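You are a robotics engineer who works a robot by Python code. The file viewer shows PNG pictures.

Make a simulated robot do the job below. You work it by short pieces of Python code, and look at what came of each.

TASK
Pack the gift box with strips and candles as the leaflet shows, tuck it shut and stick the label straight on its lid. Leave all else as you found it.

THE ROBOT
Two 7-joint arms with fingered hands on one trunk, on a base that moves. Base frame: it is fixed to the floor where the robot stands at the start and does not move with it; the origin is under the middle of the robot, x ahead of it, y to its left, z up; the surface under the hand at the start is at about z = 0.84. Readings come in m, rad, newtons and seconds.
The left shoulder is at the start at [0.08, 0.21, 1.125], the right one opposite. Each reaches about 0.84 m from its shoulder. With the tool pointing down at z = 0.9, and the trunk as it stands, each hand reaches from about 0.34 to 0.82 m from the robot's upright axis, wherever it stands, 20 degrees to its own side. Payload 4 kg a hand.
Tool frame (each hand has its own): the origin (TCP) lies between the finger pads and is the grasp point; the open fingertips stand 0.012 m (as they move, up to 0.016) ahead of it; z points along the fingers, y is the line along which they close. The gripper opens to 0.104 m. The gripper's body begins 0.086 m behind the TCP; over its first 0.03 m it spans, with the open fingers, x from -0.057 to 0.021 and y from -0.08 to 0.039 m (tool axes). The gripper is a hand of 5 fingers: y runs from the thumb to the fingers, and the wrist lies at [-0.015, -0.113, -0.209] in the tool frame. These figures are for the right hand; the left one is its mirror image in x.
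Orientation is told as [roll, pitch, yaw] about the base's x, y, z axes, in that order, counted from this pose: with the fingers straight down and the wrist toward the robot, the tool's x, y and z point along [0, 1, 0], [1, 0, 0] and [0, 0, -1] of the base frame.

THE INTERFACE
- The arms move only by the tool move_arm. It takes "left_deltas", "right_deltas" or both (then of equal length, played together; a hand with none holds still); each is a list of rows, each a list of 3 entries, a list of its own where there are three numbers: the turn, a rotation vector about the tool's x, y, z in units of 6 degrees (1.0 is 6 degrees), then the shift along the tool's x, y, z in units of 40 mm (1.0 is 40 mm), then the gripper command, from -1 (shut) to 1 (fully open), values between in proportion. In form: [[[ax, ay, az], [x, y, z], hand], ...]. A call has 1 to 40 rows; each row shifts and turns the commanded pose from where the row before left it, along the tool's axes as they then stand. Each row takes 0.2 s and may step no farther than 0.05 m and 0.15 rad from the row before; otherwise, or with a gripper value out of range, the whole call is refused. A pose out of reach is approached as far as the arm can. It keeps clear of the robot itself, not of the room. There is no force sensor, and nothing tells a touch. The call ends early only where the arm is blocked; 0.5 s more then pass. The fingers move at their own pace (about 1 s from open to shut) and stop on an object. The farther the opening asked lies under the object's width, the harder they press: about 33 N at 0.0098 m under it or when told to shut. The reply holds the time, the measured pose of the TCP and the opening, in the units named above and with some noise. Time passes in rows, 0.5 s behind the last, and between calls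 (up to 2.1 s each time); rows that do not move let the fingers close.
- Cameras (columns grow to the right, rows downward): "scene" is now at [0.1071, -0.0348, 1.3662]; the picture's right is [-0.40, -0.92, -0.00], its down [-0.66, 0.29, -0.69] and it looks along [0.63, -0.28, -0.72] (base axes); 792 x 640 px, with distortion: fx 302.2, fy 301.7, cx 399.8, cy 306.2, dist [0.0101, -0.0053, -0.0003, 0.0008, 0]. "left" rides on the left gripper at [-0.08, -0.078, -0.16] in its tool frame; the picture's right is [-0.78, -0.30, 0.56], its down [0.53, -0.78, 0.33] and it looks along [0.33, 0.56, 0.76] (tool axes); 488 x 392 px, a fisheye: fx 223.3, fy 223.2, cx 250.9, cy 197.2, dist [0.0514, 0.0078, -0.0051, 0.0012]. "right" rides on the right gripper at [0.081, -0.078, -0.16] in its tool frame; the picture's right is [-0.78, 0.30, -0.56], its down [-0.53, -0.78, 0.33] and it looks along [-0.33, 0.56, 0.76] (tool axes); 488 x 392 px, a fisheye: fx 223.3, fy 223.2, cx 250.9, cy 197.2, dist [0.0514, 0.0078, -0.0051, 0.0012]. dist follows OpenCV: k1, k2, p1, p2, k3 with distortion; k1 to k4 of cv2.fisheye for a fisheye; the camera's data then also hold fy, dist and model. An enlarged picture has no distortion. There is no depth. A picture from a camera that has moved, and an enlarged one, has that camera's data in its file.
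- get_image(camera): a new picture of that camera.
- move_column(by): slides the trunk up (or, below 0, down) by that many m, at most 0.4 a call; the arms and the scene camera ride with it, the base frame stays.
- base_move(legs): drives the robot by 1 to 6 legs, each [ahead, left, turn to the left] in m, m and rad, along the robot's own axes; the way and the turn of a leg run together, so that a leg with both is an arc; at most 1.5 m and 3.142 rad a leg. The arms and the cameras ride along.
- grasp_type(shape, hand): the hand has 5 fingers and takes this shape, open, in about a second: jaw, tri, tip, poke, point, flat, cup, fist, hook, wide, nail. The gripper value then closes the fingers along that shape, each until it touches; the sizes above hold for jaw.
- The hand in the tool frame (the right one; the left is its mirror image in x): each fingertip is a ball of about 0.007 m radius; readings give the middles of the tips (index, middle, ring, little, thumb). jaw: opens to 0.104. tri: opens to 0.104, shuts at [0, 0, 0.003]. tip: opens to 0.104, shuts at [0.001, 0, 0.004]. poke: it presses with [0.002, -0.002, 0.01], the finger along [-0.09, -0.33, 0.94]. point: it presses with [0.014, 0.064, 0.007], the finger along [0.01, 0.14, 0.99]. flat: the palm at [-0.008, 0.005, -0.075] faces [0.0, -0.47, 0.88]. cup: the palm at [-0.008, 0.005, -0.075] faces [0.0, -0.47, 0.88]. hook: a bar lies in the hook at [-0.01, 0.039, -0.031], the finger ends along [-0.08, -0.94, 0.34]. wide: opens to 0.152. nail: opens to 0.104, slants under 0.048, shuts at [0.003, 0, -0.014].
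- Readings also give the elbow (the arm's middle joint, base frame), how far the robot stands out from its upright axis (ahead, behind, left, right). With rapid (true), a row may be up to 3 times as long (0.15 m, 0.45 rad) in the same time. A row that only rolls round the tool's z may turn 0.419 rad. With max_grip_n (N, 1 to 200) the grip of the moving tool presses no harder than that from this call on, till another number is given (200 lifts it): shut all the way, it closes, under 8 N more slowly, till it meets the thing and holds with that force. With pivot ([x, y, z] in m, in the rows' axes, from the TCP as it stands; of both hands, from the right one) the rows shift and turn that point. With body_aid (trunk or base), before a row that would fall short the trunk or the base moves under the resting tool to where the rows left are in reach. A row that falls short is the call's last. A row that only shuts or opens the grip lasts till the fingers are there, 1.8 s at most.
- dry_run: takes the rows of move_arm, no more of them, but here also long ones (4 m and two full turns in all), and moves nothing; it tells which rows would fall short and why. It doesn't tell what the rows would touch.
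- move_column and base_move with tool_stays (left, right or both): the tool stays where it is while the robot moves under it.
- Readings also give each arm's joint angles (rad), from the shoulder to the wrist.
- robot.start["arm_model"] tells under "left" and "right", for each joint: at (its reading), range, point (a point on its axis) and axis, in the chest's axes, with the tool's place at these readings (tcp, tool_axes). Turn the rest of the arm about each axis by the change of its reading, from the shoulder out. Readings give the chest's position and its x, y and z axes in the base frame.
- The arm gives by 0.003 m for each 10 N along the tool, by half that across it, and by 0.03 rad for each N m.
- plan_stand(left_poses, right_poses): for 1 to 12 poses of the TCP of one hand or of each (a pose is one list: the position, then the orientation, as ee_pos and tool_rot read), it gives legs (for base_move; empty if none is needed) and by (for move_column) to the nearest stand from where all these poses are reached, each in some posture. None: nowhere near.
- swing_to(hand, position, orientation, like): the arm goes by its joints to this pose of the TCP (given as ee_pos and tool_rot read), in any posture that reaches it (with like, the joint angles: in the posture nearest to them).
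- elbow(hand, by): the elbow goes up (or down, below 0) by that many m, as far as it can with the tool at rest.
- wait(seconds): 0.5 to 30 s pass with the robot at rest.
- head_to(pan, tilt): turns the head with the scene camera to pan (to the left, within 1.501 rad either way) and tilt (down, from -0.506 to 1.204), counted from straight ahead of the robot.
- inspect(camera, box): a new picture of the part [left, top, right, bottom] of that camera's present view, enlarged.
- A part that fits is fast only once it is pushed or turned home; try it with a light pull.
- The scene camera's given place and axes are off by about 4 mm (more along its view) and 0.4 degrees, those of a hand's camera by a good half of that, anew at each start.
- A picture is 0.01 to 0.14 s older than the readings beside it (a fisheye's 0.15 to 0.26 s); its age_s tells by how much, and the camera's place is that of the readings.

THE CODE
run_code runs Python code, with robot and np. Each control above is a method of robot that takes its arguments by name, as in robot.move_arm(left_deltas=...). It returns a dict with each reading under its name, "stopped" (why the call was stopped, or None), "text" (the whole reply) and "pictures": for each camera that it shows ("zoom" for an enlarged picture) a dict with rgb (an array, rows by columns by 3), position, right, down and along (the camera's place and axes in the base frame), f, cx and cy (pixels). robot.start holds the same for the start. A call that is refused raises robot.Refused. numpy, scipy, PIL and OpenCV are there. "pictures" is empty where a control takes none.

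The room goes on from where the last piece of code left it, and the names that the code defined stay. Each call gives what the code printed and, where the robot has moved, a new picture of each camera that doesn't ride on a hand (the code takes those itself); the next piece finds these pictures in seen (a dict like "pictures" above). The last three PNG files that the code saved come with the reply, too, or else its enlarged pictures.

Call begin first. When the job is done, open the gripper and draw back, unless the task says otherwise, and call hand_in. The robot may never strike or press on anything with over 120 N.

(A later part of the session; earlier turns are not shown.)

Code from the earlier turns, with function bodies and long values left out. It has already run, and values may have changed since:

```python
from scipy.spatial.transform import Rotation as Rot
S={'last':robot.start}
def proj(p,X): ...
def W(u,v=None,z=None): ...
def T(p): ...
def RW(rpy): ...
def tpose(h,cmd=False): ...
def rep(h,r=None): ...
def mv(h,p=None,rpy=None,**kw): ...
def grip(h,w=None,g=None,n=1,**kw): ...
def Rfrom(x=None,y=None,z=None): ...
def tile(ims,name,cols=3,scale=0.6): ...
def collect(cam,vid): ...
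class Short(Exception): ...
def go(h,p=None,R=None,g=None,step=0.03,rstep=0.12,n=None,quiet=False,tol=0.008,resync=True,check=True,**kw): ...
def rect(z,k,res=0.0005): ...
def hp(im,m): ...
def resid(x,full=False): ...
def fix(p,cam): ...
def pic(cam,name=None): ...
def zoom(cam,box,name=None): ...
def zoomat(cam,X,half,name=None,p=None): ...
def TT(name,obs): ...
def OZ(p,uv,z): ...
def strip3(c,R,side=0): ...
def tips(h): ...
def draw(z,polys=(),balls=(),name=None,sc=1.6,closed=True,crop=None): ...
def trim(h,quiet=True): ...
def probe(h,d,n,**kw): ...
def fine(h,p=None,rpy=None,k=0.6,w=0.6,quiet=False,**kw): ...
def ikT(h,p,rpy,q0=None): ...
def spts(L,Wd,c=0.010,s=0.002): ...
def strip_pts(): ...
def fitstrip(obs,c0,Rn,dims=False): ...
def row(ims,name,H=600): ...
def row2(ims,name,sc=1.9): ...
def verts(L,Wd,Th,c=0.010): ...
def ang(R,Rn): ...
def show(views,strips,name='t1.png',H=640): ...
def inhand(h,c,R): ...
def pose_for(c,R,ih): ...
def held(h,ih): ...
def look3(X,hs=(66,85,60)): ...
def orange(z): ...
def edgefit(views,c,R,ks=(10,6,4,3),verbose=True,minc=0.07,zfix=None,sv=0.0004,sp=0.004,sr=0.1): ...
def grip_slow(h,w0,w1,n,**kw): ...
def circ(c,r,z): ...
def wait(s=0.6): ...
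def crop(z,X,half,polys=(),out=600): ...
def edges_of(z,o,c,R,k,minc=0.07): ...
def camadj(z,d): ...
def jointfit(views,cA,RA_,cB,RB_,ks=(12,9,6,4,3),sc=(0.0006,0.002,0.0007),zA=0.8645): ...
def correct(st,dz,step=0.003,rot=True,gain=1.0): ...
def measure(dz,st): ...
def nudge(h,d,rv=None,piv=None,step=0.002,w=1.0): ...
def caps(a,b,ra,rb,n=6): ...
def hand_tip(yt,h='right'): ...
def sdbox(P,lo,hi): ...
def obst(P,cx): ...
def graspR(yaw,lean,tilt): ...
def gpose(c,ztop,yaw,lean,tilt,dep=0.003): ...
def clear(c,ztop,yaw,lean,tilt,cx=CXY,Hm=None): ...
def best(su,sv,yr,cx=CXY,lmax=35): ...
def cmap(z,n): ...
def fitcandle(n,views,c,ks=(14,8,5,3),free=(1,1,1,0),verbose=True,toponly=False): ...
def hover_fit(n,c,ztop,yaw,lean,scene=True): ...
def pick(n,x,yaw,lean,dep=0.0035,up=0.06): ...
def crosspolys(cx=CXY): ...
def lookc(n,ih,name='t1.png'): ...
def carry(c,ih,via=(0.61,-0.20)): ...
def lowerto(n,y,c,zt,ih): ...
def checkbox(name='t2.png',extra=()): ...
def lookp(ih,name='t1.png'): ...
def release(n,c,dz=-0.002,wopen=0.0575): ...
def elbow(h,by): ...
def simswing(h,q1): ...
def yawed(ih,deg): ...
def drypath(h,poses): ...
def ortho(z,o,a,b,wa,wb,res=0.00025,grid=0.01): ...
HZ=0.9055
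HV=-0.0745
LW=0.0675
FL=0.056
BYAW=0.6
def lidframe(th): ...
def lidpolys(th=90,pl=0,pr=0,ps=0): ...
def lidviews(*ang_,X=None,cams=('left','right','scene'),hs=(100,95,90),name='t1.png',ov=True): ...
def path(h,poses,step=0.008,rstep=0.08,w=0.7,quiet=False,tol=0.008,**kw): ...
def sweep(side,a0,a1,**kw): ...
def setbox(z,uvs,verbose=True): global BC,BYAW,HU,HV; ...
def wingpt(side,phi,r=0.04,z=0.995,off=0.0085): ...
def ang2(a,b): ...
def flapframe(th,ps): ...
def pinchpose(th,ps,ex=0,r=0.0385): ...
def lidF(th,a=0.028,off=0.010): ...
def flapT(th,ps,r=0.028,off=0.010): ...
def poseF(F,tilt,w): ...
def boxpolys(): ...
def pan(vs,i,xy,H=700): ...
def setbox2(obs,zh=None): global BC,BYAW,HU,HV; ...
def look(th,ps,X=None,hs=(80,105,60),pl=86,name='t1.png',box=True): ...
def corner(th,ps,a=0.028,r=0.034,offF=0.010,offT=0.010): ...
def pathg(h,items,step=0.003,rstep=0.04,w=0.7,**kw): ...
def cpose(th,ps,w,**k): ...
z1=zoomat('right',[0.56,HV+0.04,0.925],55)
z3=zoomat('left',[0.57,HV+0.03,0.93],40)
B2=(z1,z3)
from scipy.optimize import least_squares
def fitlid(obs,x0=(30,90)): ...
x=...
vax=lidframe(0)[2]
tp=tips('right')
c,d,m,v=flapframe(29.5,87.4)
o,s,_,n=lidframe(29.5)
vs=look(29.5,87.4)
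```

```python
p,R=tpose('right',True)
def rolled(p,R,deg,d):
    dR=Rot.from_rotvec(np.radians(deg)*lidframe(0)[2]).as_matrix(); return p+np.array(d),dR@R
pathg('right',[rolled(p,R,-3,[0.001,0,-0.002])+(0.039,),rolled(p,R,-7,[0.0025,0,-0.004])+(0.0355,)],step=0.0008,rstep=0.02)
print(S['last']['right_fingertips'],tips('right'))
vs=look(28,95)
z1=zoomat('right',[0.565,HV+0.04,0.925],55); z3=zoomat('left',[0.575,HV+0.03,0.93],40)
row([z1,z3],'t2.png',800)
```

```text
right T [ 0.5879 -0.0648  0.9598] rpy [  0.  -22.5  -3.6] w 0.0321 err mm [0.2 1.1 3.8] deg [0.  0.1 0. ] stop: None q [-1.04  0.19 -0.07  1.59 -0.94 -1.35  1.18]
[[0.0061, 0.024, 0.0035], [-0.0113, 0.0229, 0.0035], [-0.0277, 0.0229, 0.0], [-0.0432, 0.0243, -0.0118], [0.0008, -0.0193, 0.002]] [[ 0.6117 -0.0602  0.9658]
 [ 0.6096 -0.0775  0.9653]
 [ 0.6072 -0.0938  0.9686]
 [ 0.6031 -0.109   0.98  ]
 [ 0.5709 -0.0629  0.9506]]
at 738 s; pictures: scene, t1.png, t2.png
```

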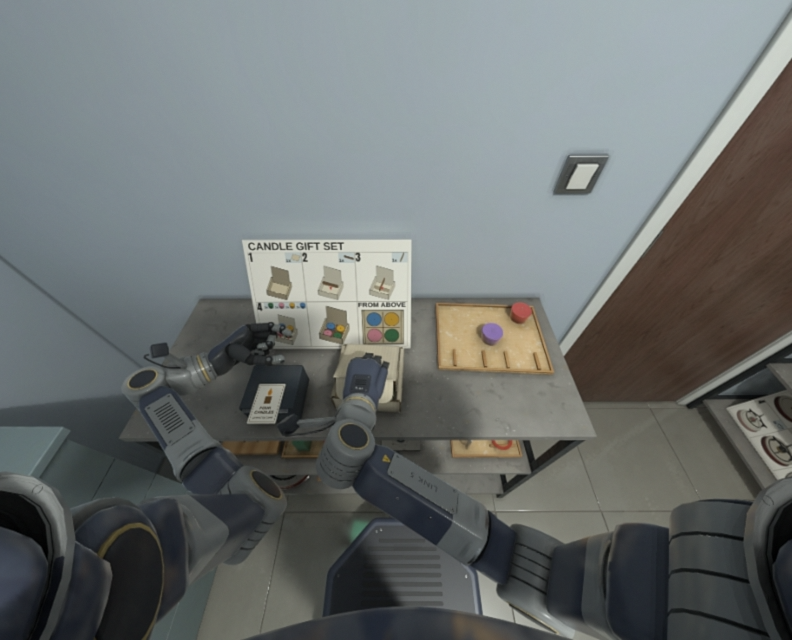

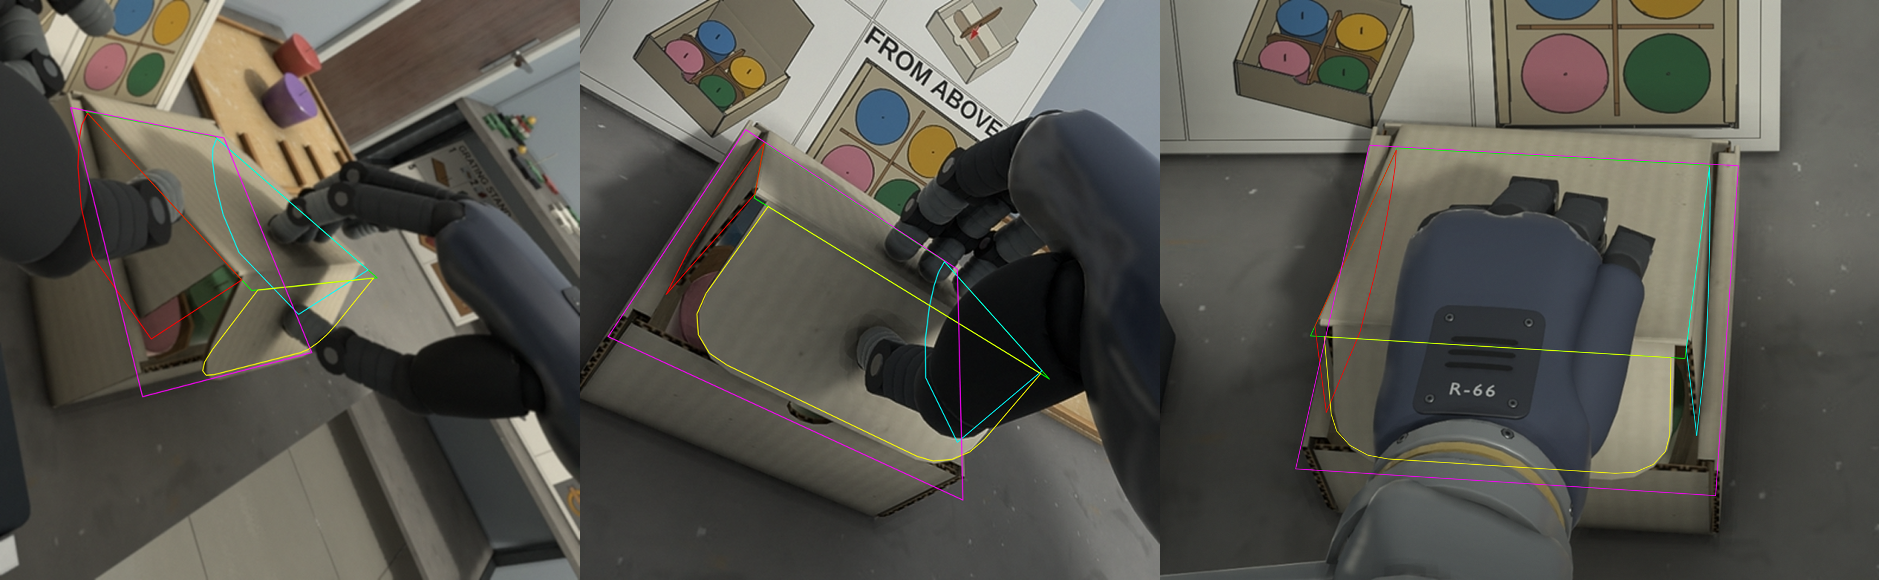

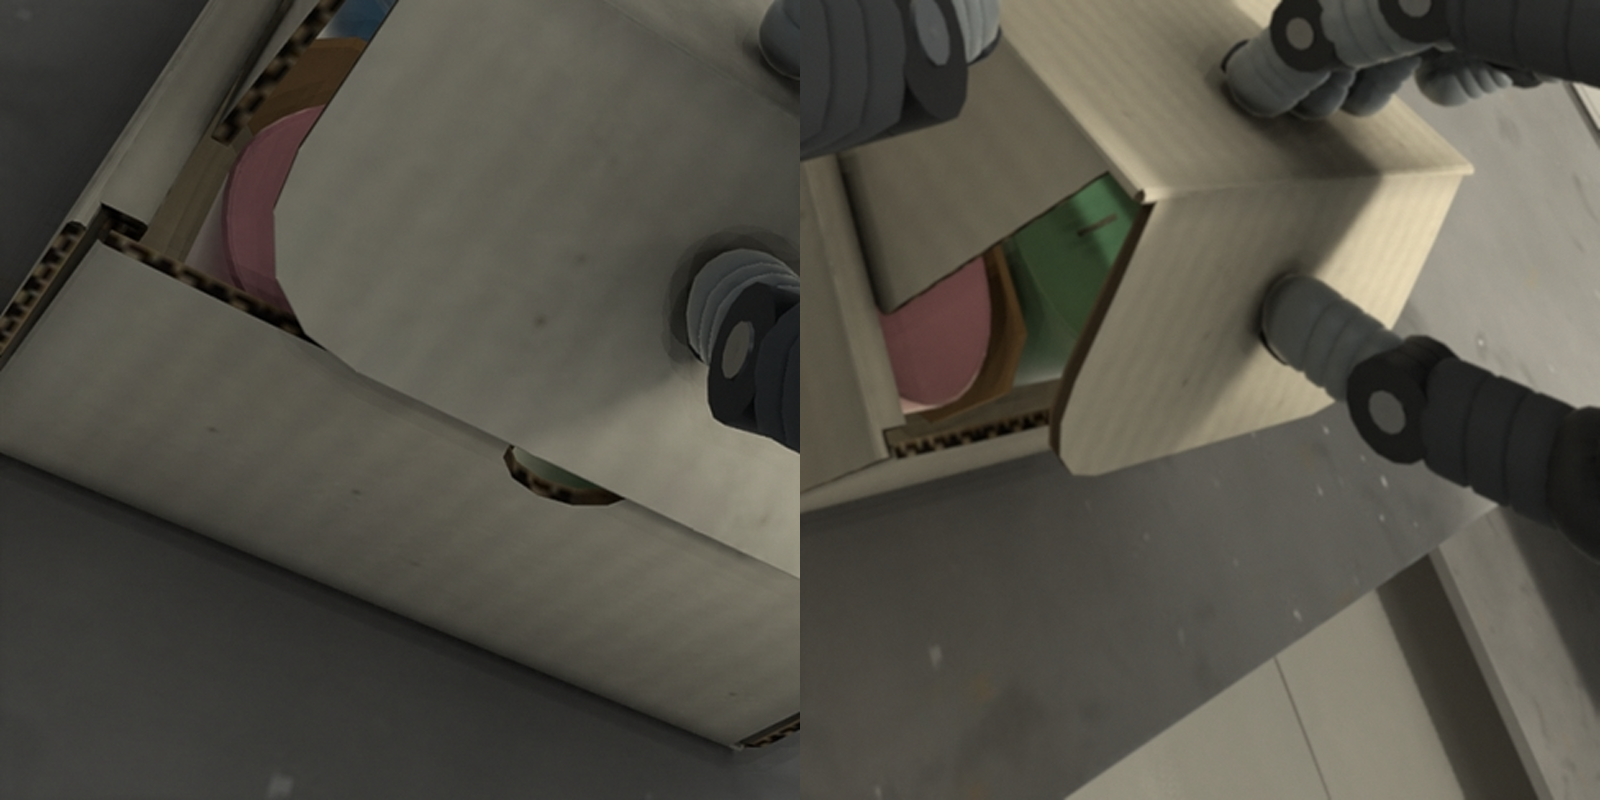

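```python
setbox2([('FL',pan(vs,2,(1303,438))),('FR',pan(vs,2,(1717,464))),('BR',pan(vs,2,(1739,142))),('BL',pan(vs,2,(1373,122)))])
items=[poseF(lidF(th,a,0.008),tl,w)+(w,) for th,a,tl,w in ((29,0.024,-15,0.040),(31,0.025,-6,0.045),(33,0.026,2,0.05),(35,0.027,10,0.055))]
pathg('right',items,step=0.003,rstep=0.04)
print(tips('right'))
vs=look(35,62)
RB=Rfrom([1,0,0],[0,-np.cos(np.radians(15)),np.sin(np.radians(15))],[0,-np.sin(np.radians(15)),-np.cos(np.radians(15))])
RB=Rot.from_euler('z',BYAW,degrees=True).as_matrix()@RB
print(np.round(RB,2))
q=ikT('left',[0.70,0.14,1.02],RB); q=ikT('left',[0.73,-0.06,0.96],RB,q); q=ikT('left',[0.73,-0.06,0.888],RB,q)
print(drypath('left',[(np.array([0.70,0.14,1.02]),RB),(np.array([0.73,-0.06,0.96]),RB),(np.array([0.73,-0.06,0.888]),RB)]))
```

```text
box centre [ 0.6446 -0.0701] yaw -3.6 hinge 0.7166 -0.0746 res [[-0.3, 0.3], [-0.1, -0.1], [0.3, 0.0], [0.1, -0.3]]
right T [ 0.5973 -0.0661  0.9888] rpy [-0.1 10.  -3.5] w 0.0536 err mm [0.9 1.  2.6] deg [-0.1  0.   0.1] stop: None q [-0.9   0.53  0.12  1.53 -0.41 -1.72  0.72]
[[ 0.6298 -0.0615  0.9782]
 [ 0.6293 -0.0809  0.9794]
 [ 0.6303 -0.095   0.9828]
 [ 0.633  -0.1114  0.9942]
 [ 0.5615 -0.064   0.9915]]
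[[ 1.   -0.06 -0.02]
 [-0.06 -0.96 -0.26]
 [ 0.    0.26 -0.97]]
left [0.7, 0.14, 1.02]  q [ 0.68  1.03 -0.62  0.72  1.41 -1.89 -1.74] e 0.0 mm 0.0 deg elbow [0.44 0.23 1.15]
left [0.73, -0.06, 0.96]  q [ 0.33  0.89 -0.66  0.77  1.4  -1.52 -1.56] e 0.0 mm 0.0 deg elbow [0.46 0.14 1.12]
left [0.73, -0.06, 0.888]  q [ 0.25  0.88 -0.64  0.51  1.42 -1.42 -1.78] e 0.0 mm 0.0 deg elbow [0.46 0.13 1.12]
21
every row is in reach
left fingertips at the last pose, as now bent (base frame): [[0.652, -0.337, 0.892], [0.679, -0.298, 0.932], [0.696, -0.299, 0.939], [0.708, -0.301, 0.945], [0.677, -0.279, 0.876]]
at 742 s; pictures: scene, t1.png
```

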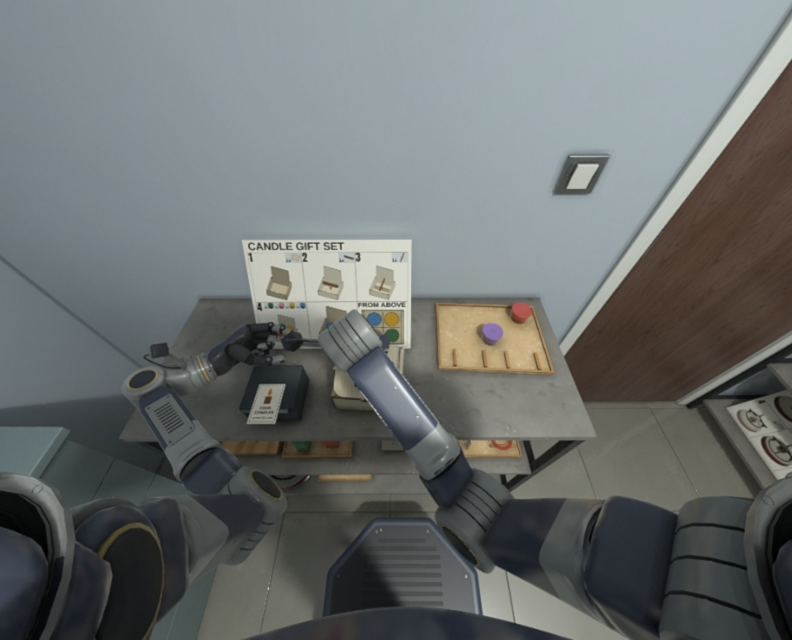

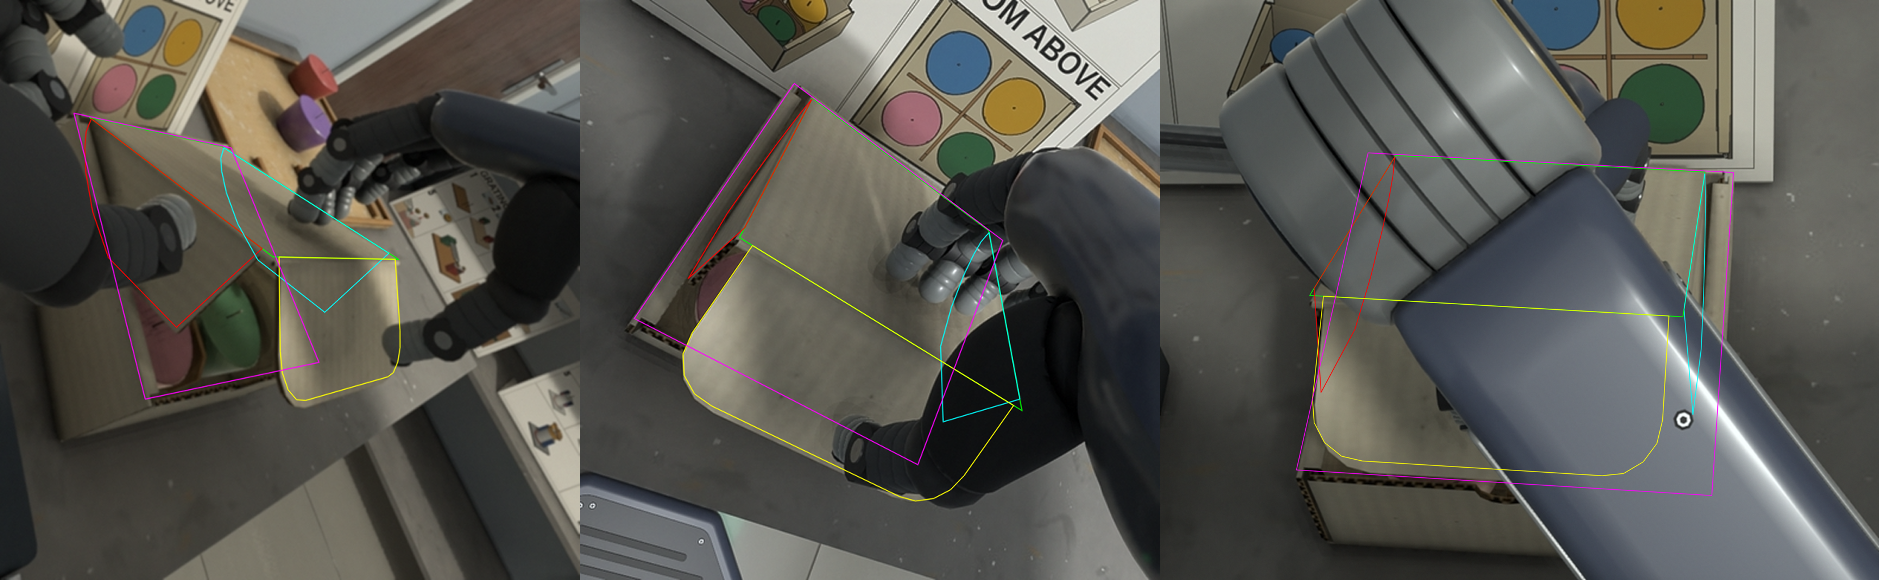

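```python
grip('left',0.008,n=4,max_grip_n=33)
mv('left',[0.70,0.15,1.03],RB,step=0.015,rstep=0.12)
print(S['last']['left_elbow'],T(np.array(S['last']['left_elbow'])))
mv('left',[0.735,-0.055,0.965],RB,step=0.012); wait(0.7)
print(tips('left'),T(np.array(S['last']['left_elbow'])))
pl=pic('left'); pr=pic('right'); zs=zoomat('scene',[0.62,-0.02,1.0],130)
row([draw(z,boxpolys()[:1]) for z in (pl,pr,zs)],'t1.png',700)
```

```text
left T [0.6427 0.1083 1.0147] rpy [-80.    0.   -0.1] w 0.0059 err mm [ 0.1  2.9 -0.9] deg [ 0.  -0.  -0.1] stop: None q [ 0.36  0.36  0.57  1.2   1.22 -1.79 -0.21]
left T [0.701  0.1494 1.031 ] rpy [ -0.1 -14.9 -93.7] w 0.0062 err mm [ 1.  -0.6  1. ] deg [ 0.1  0.  -0.1] stop: None q [ 0.58  1.   -0.27  0.73  1.12 -2.02 -1.76]
[0.4923, 0.0309, 1.1493] [0.4509 0.2001 1.1493]
left T [ 0.7352 -0.0559  0.9653] rpy [ -0.2 -14.9 -93. ] w 0.0062 err mm [ 0.2 -0.9  0.3] deg [0.1 0.2 0.5] stop: None q [ 0.21  0.85 -0.3   0.78  1.13 -1.64 -1.58]
[[ 0.7334 -0.0673  0.9636]
 [ 0.745  -0.0407  1.0096]
 [ 0.7615 -0.0359  1.0159]
 [ 0.7733 -0.0347  1.0227]
 [ 0.736  -0.0454  0.9585]] [0.4592 0.1094 1.1104]
at 754 s; pictures: scene, t1.png
```

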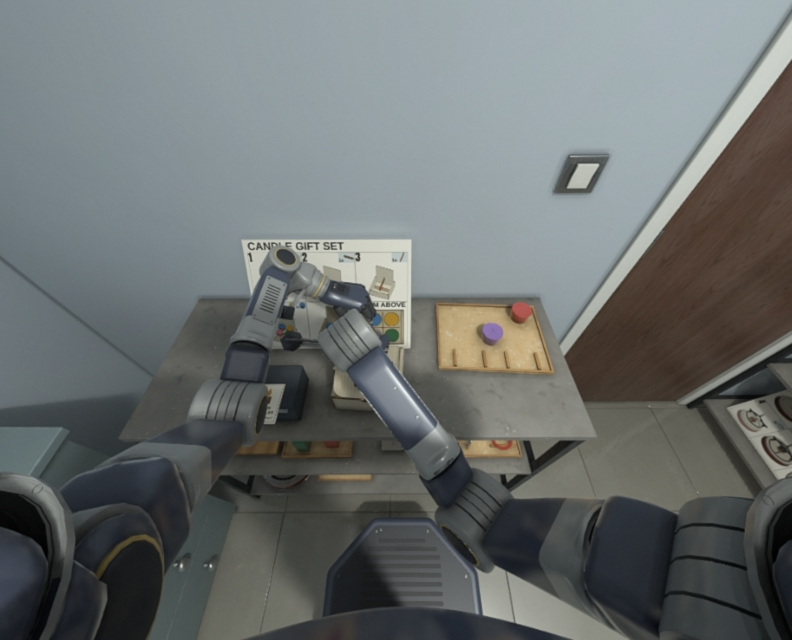

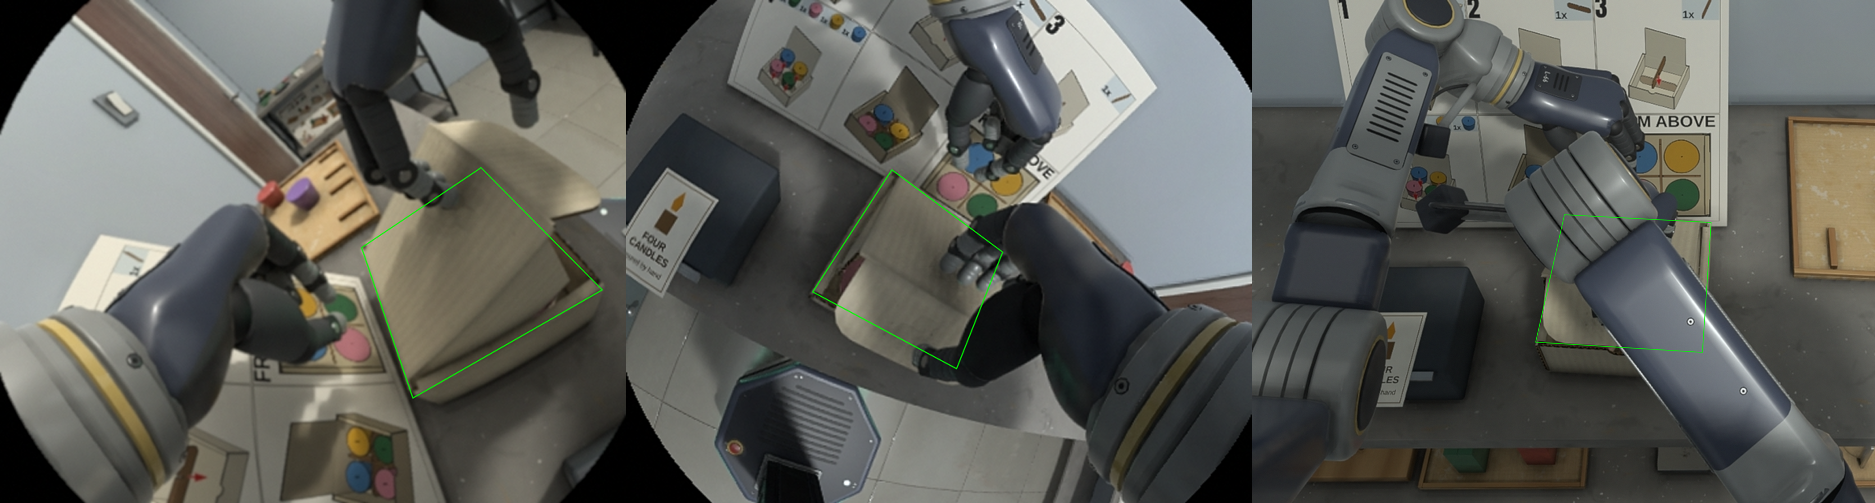

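```python
elbow('left',0.08); print(T(np.array(S['last']['left_elbow']))); rep('left')
mv('left',[0.733,-0.058,0.92],RB,step=0.008); wait(0.6)
zl=zoomat('left',[0.70,HV+0.02,0.91],110); zr=zoomat('right',[0.66,HV+0.02,0.92],90)
row([draw(z,boxpolys()[:1]) for z in (zl,zr)],'t1.png',900)
print(T(np.array(S['last']['left_elbow'])),tips('left'))
```

```text
left T [ 0.7356 -0.0559  0.9654] rpy [ -0.3 -14.9 -93. ] w 0.0062 err mm [ 0.6 -0.9  0.4] deg [0.1 0.3 0.4] stop: None q [ 0.5   1.12 -1.39  0.78  2.06 -1.27 -1.59]
elbow [0.4795 0.2041 1.1894]
[0.4795 0.2041 1.1894]
left T [ 0.7356 -0.0559  0.9654] rpy [ -0.3 -14.9 -93. ] w 0.0062 err mm [ 0.6 -0.9  0.4] deg [0.1 0.3 0.4] stop: None q [ 0.5   1.12 -1.39  0.78  2.06 -1.27 -1.59]
left T [ 0.7327 -0.0589  0.9194] rpy [  0.1 -15.1 -93.8] w 0.0062 err mm [-0.3 -0.9 -0.6] deg [-0.1 -0.1 -0.2] stop: None q [ 0.44  1.06 -1.39  0.65  2.07 -1.25 -1.72]
[0.4784 0.1858 1.1714] [[ 0.7311 -0.07    0.9181]
 [ 0.7428 -0.0434  0.9641]
 [ 0.7593 -0.0387  0.9704]
 [ 0.7711 -0.0377  0.9773]
 [ 0.7339 -0.0481  0.913 ]]
at 758 s; pictures: scene, t1.png
```

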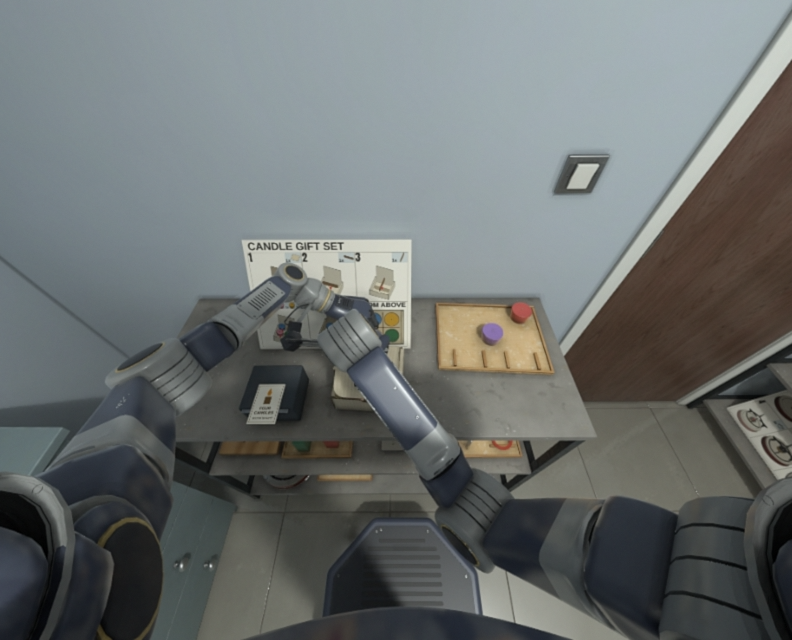

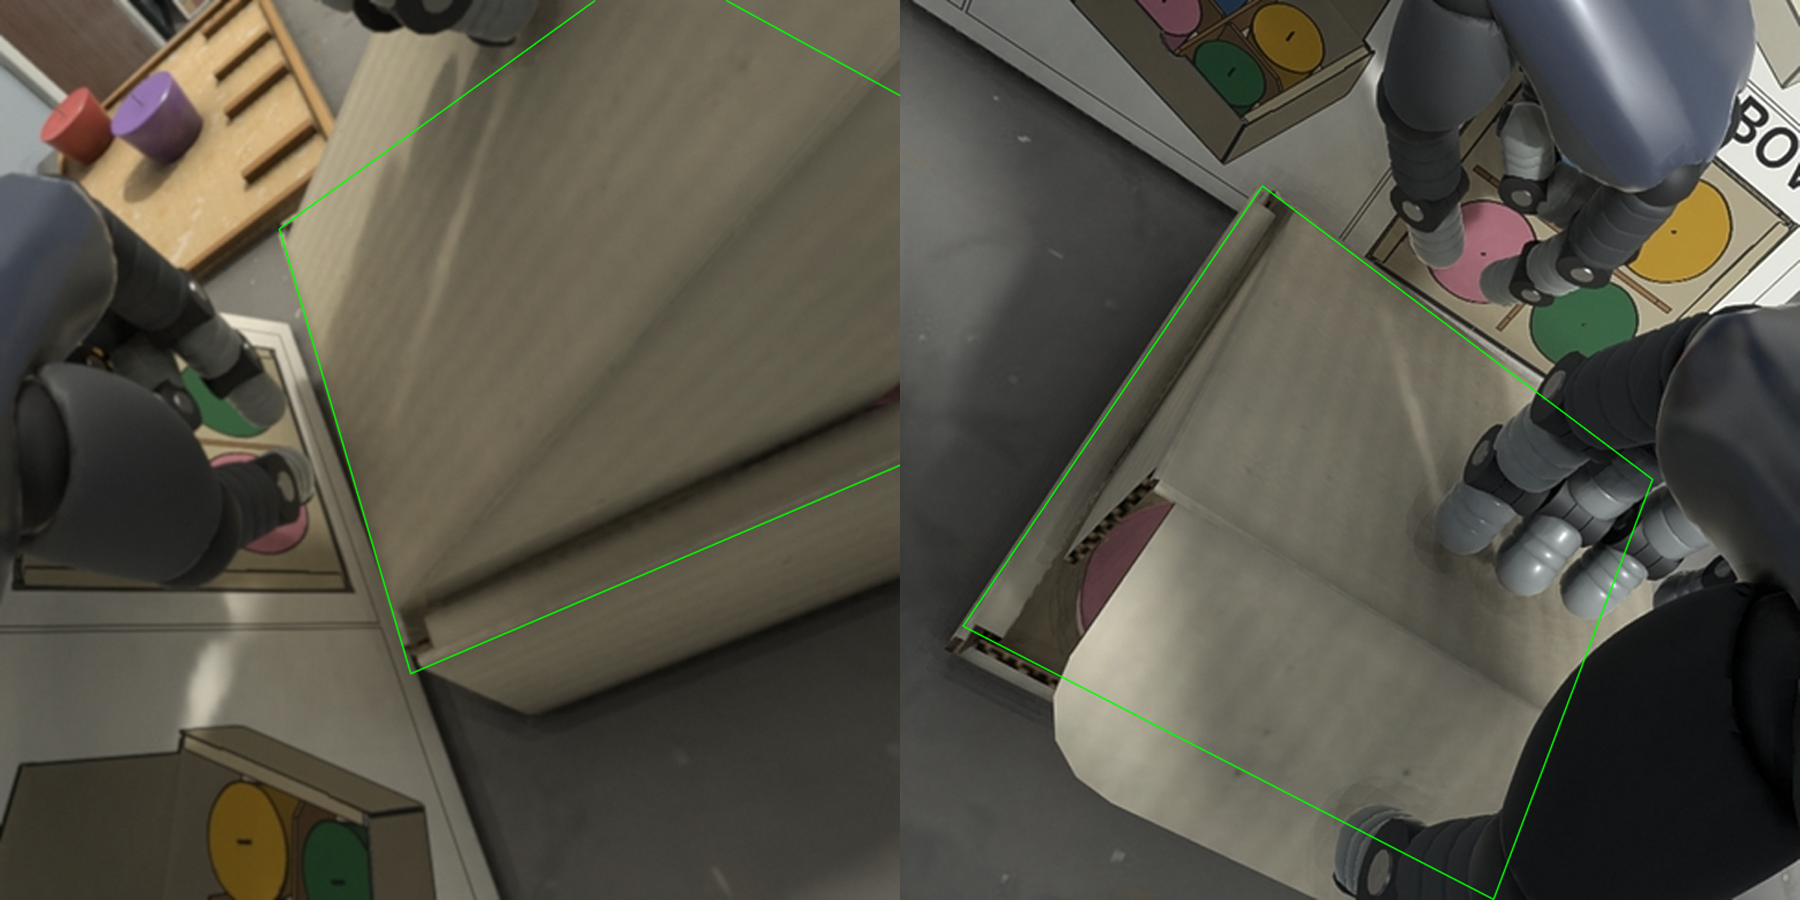

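```python
fine('left',[0.731,-0.060,0.893],RB,step=0.005,quiet=True)
fine('left',[0.7255,-0.060,0.893],RB,step=0.002)
print(T(np.array(S['last']['left_elbow'])),tips('left'))
zl=zoomat('left',[0.66,HV+0.04,0.91],150); zr=zoomat('right',[0.66,HV+0.02,0.92],90)
row([draw(z,boxpolys()[:1]) for z in (zl,zr)],'t1.png',900)
```

```text
left T [ 0.7259 -0.0598  0.893 ] rpy [  0.1 -15.1 -93.4] w 0.0072 err mm [0.4 0.2 0. ] deg [-0.1 -0.   0.1] stop: None q [ 0.42  1.01 -1.38  0.61  2.05 -1.24 -1.76]
[0.4731 0.1812 1.1617] [[ 0.7243 -0.0711  0.8915]
 [ 0.7358 -0.0444  0.9375]
 [ 0.7524 -0.0396  0.9438]
 [ 0.7641 -0.0385  0.9507]
 [ 0.7263 -0.0488  0.887 ]]
at 762 s; pictures: scene, t1.png
```

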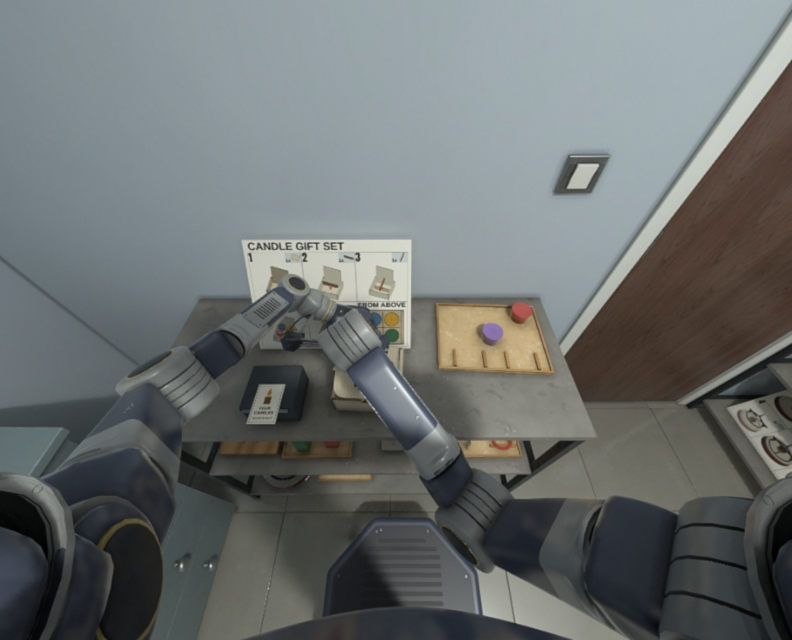

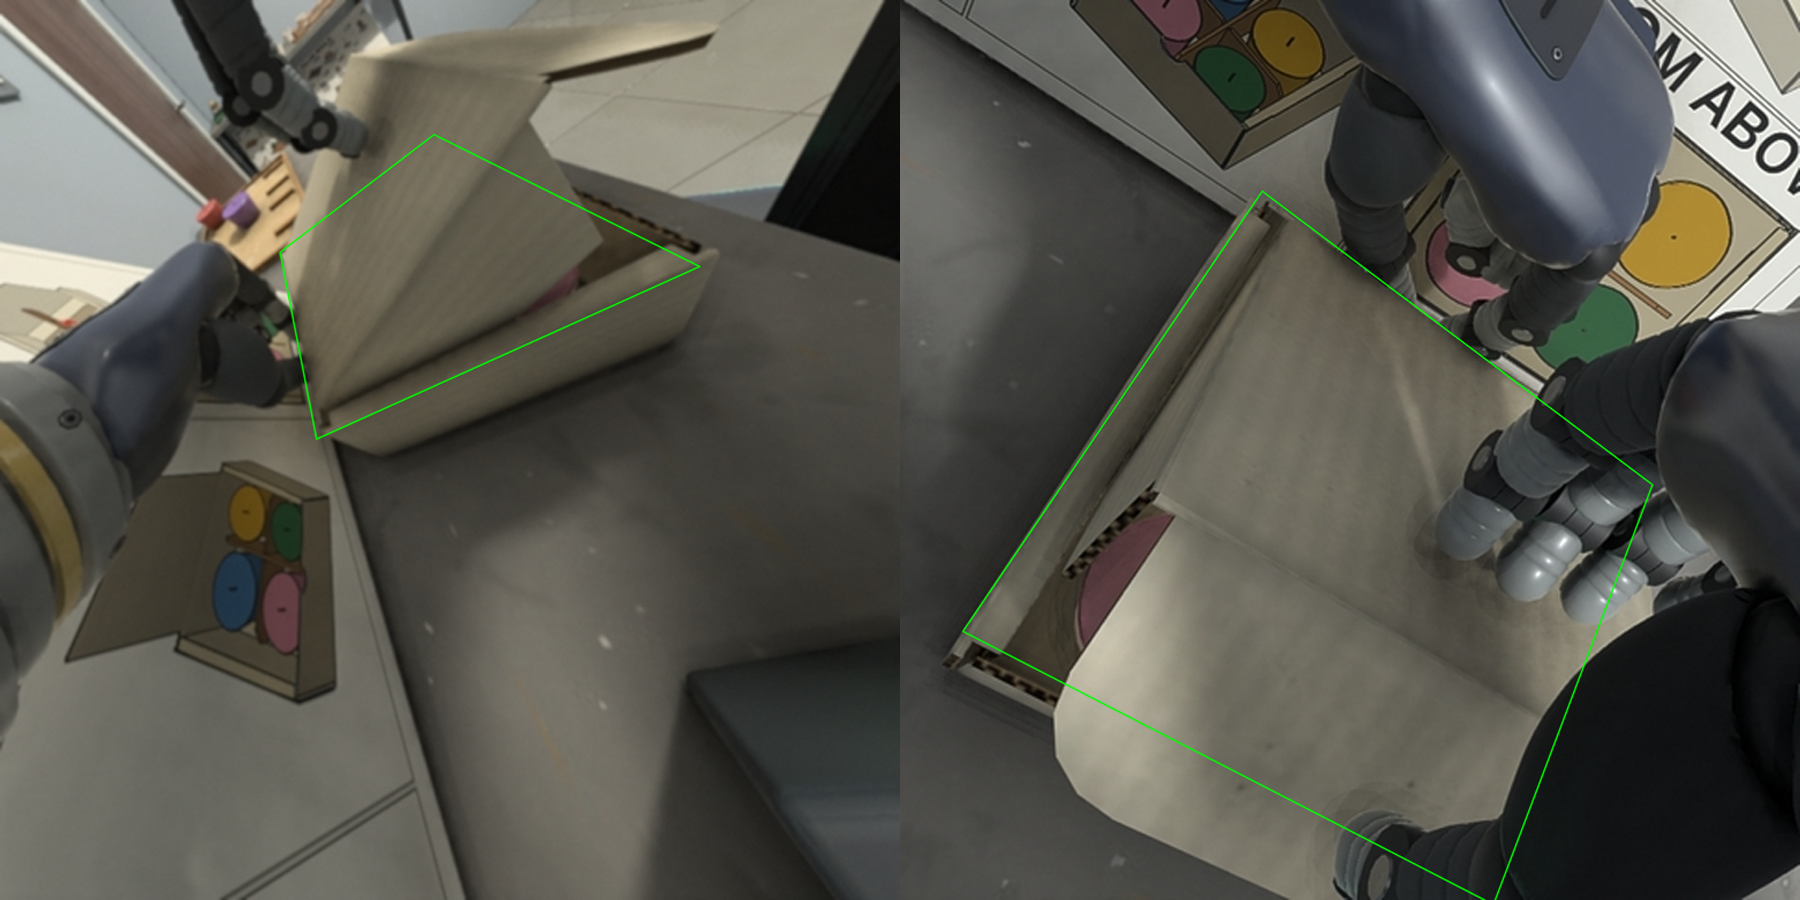

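```python
A2=(zl,zr)
setbox2([('FL',pan(A2,1,(958,652),900)),('BL',pan(A2,1,(1259,197),900)),('FL',pan(A2,0,(718,254),900)),('BL',pan(A2,0,(321,437),900)),('BR',pan(A2,0,(283,250),900))])
x=fitlid([('cL',pan(A2,1,(1158,494),900)),('cL',pan(A2,0,(548,78),900)),('tL',pan(A2,1,(1113,820),900))],(33,62))
print(S['last']['right_fingertips'])
def tpose_flap(th,ps,r=0.036,offT=0.008,offF=0.012):
    ft=np.array(S['last']['right_fingertips']); t=ft[4]*[0,1,1]; f=ft[:2].mean(0)*[0,1,1]
    sep=np.linalg.norm(f-t); Tm=flapT(th,ps,r,offT); o,s,v,n=lidframe(th)
    h=offF-(-(Tm-o)@n); F=Tm-h*n-np.sqrt(sep**2-h**2)*s
    D=F-Tm; tl=-np.degrees(np.arctan2(D[2],np.hypot(D[0],D[1])))-np.degrees(np.arctan2((f-t)[2],(f-t)[1]))
    R=graspR(BYAW,0,tl); return Tm-R@t,R
for s_ in [(33,62),(33,75),(32,90),(30,106),(24,106),(19,106)]:
    p,R=tpose_flap(*s_); print(s_,np.round(p,4),np.round(np.degrees(np.arcsin(-R[0,2])),1),np.round(flapT(*s_,0.036,0.008),4))
print(tpose('right')[0],tips('right')[4])
```

```text
box centre [ 0.6411 -0.0704] yaw -3.2 hinge 0.7132 -0.0744 res [[0.6, 0.8], [-1.6, 0.4], [1.5, -0.0], [-1.2, -0.1], [0.7, -1.0]]
th,ps [35.1 64.2] res mm [-0.3 -0.  -1.3 -0.2 -2.1 -0.2]
fingers a,off [(np.float64(0.0287), np.float64(0.0117)), (np.float64(0.0286), np.float64(0.0129)), (np.float64(0.028), np.float64(0.0167))] thumb r,off 0.03 0.0239
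tip outer: from wall -0.0231 above 0.0552 radius 0.1732
[[0.0066, 0.0335, 0.0048], [-0.0128, 0.034, 0.0036], [-0.0268, 0.0352, -0.0001], [-0.0431, 0.0369, -0.0119], [-0.0001, -0.0358, 0.0036]]
(33, 62) [ 0.597  -0.0679  0.976 ] -2.6 [ 0.5615 -0.066   0.9707]
(33, 75) [ 0.5997 -0.0681  0.9713] -7.5 [ 0.5647 -0.0661  0.9631]
(32, 90) [ 0.6039 -0.0683  0.9639] -12.1 [ 0.5697 -0.0664  0.9529]
(30, 106) [ 0.6101 -0.0687  0.9548] -15.0 [ 0.5766 -0.0668  0.942 ]
(24, 106) [ 0.6056 -0.0684  0.9437] -21.0 [ 0.5735 -0.0666  0.9275]
(19, 106) [ 0.6026 -0.0683  0.9342] -26.0 [ 0.5721 -0.0666  0.9152]
[ 0.5977 -0.0661  0.989 ] [ 0.5619 -0.064   0.9917]
at 762 s; pictures: none, as the robot has not moved
```

```python
P1=[tpose_flap(35,64,offT=0.012),tpose_flap(35,64),tpose_flap(34,78),tpose_flap(33,92)]
P1=[(p+[0,0,-0.002],R) for p,R in P1]
path('right',P1,step=0.002,rstep=0.03,tol=0.012)
print(S['last']['right_fingertips'],tips('right')[4],flapT(33,92,0.036,0.008)); rep('left')
def look2(th,ps,name='t1.png'):
    zl=zoomat('left',[0.58,HV+0.04,0.93],75); zr=zoomat('right',[0.58,HV+0.03,0.925],70); zs=zoomat('scene',[0.63,HV,0.92],55)
    row([draw(z,lidpolys(th,86,86,ps)+boxpolys()[:1]) for z in (zl,zr,zs)],name,700); return zl,zr,zs
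vs=look2(33,92)
```

```text
right T [ 0.6058 -0.0679  0.9643] rpy [  0.1 -11.5  -3.3] w 0.0541 err mm [-0.   0.6  1.2] deg [ 0.1 -0.  -0.1] stop: None q [-0.96  0.3  -0.    1.6  -0.7  -1.41  0.96]
[[0.0066, 0.0335, 0.0048], [-0.0128, 0.034, 0.0036], [-0.0268, 0.0352, -0.0001], [-0.0431, 0.0369, -0.0119], [-0.0001, -0.0368, 0.0027]] [ 0.5703 -0.0659  0.9543] [ 0.5714 -0.0665  0.9545]
left T [ 0.7255 -0.0601  0.8925] rpy [ -0.1 -15.1 -93.6] w 0.0101 err mm [ 0.  -0.1 -0.5] deg [-0.1  0.1 -0. ] stop: None q [ 0.42  1.01 -1.37  0.6   2.05 -1.24 -1.77]
at 767 s; pictures: scene, t1.png
```

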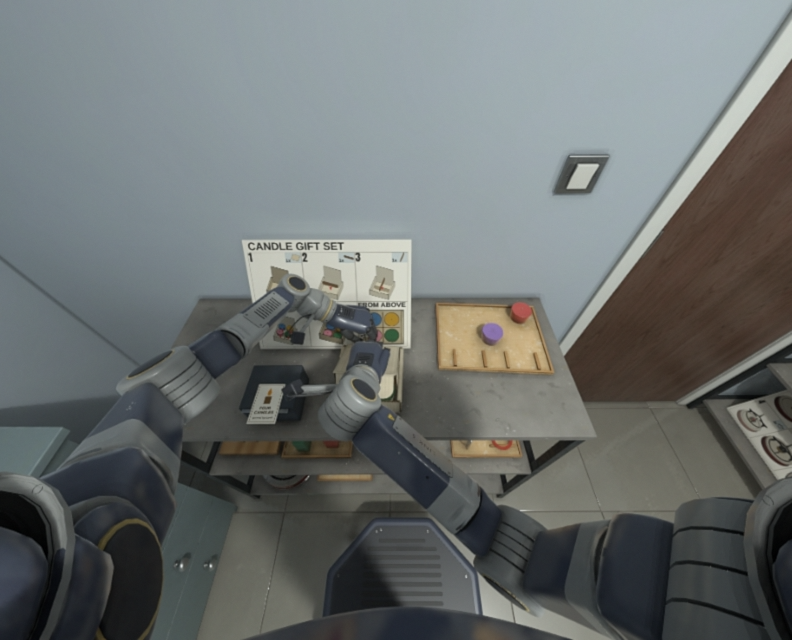

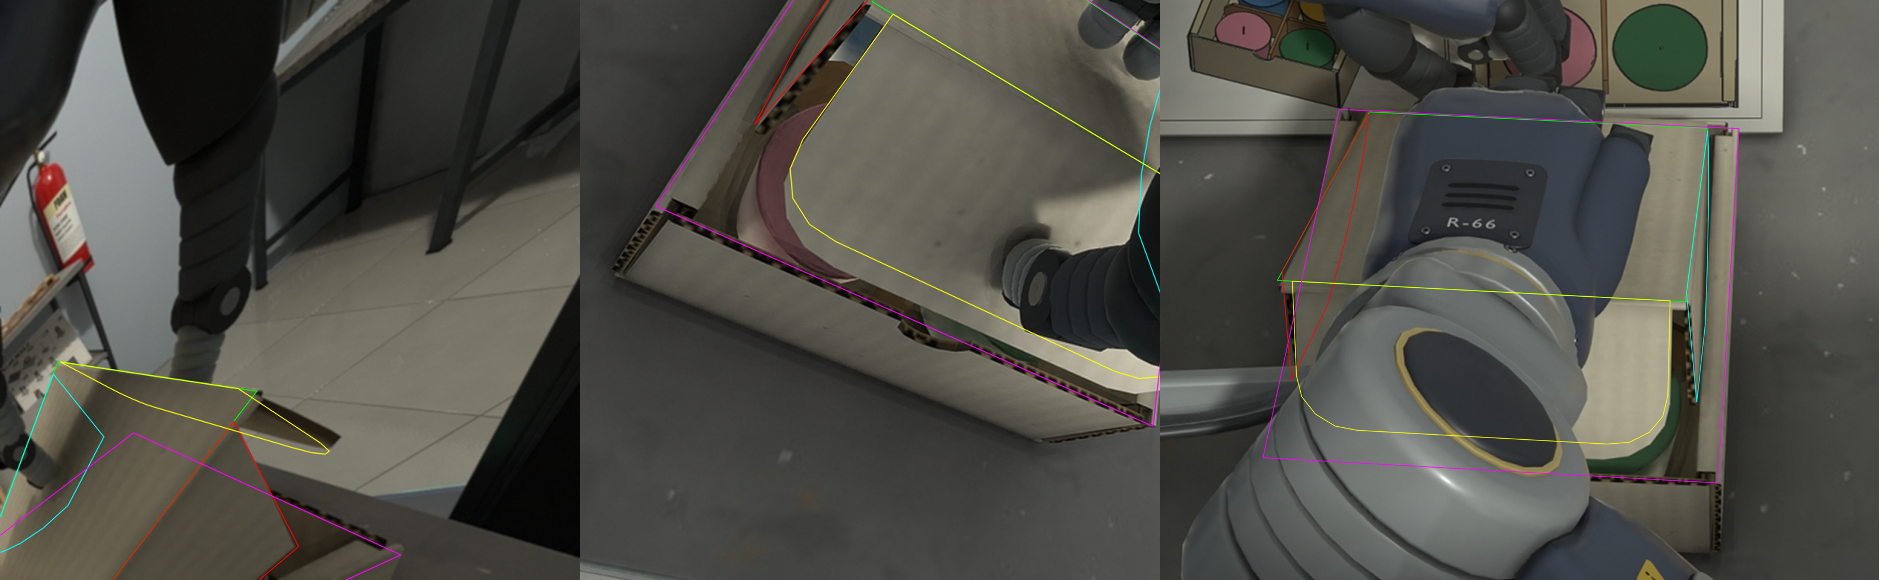

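```python
P1=[tpose_flap(32,100),tpose_flap(30,109)]
P1=[(p+[0,0,-0.001],R) for p,R in P1]
path('right',P1,step=0.0015,rstep=0.03,tol=0.012)
print(S['last']['right_fingertips'],tips('right')[4],flapT(30,109,0.036,0.008)); rep('left')
def look2(th,ps,name='t1.png'):
    zl=zoomat('left',[0.585,HV+0.065,0.92],75); zr=zoomat('right',[0.58,HV+0.03,0.93],75); zs=zoomat('scene',[0.63,HV,0.92],55)
    row([draw(z,lidpolys(th,86,86,ps)+boxpolys()[:1]) for z in (zl,zr,zs)],name,700); return zl,zr,zs
vs=look2(30,105)
```

```text
right T [ 0.6142 -0.0679  0.9565] rpy [  0.1 -14.6  -3.4] w 0.0541 err mm [1.1 0.9 4.3] deg [ 0.1  0.2 -0.2] stop: None q [-0.96  0.28 -0.02  1.56 -0.76 -1.35  1.02]
[[0.0066, 0.0335, 0.0048], [-0.0128, 0.034, 0.0036], [-0.0268, 0.0352, -0.0001], [-0.0431, 0.0369, -0.0119], [-0.0001, -0.0368, 0.0027]] [ 0.5793 -0.0659  0.9446] [ 0.5783 -0.0669  0.9412]
left T [ 0.7259 -0.0605  0.8925] rpy [ -0.1 -15.1 -93.6] w 0.0102 err mm [ 0.4 -0.5 -0.5] deg [-0.1  0.1 -0. ] stop: None q [ 0.42  1.01 -1.37  0.6   2.05 -1.24 -1.77]
at 770 s; pictures: scene, t1.png
```

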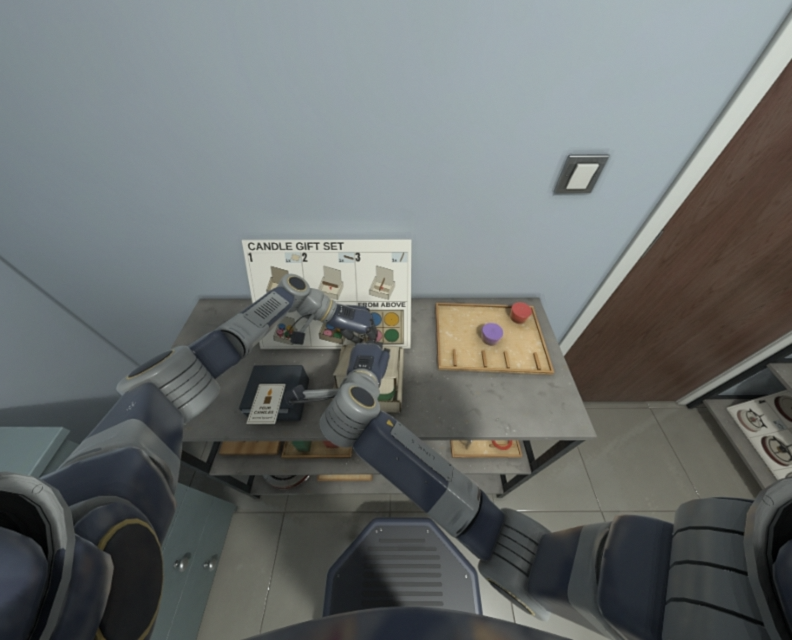

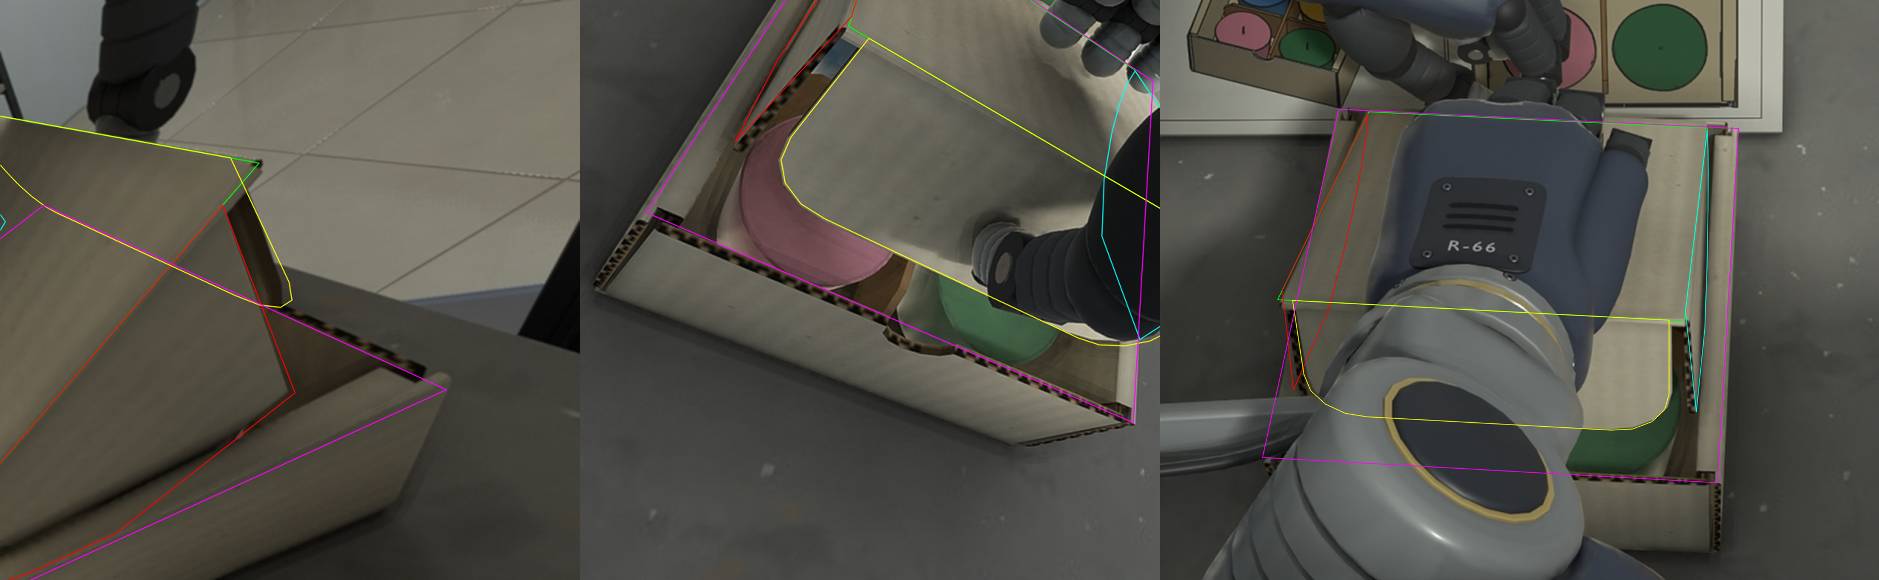

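```python
def about_hinge(deg,d=(0,0,0),n=3):
    p,R=tpose('right',True); o,s,v,_=lidframe(0); out=[]
    for k in np.linspace(0,1,n+1)[1:]:
        dR=Rot.from_rotvec(np.radians(deg*k)*v).as_matrix(); out.append((o+dR@(p-o)+k*np.array(d),dR@R))
    return out
P1=about_hinge(-5,(0.001,0,0)); print([np.round(p,4) for p,R in P1])
path('right',P1,step=0.0015,rstep=0.03,tol=0.012)
print(tips('right')[4],flapT(25,106,0.033,0.0065))
vs=look2(25,106)
```

```text
[array([ 0.6122, -0.0688,  0.9493]), array([ 0.6113, -0.0687,  0.9463]), array([ 0.6105, -0.0686,  0.9433])]
right T [ 0.6111 -0.0663  0.9459] rpy [ -0.1 -19.9  -3. ] w 0.0537 err mm [0.6 2.3 2.6] deg [-0.1 -0.1  0.2] stop: None q [-0.98  0.22 -0.05  1.54 -0.87 -1.28  1.13]
[ 0.5789 -0.0644  0.9313] [ 0.5759 -0.0668  0.9327]
at 773 s; pictures: scene, t1.png
```

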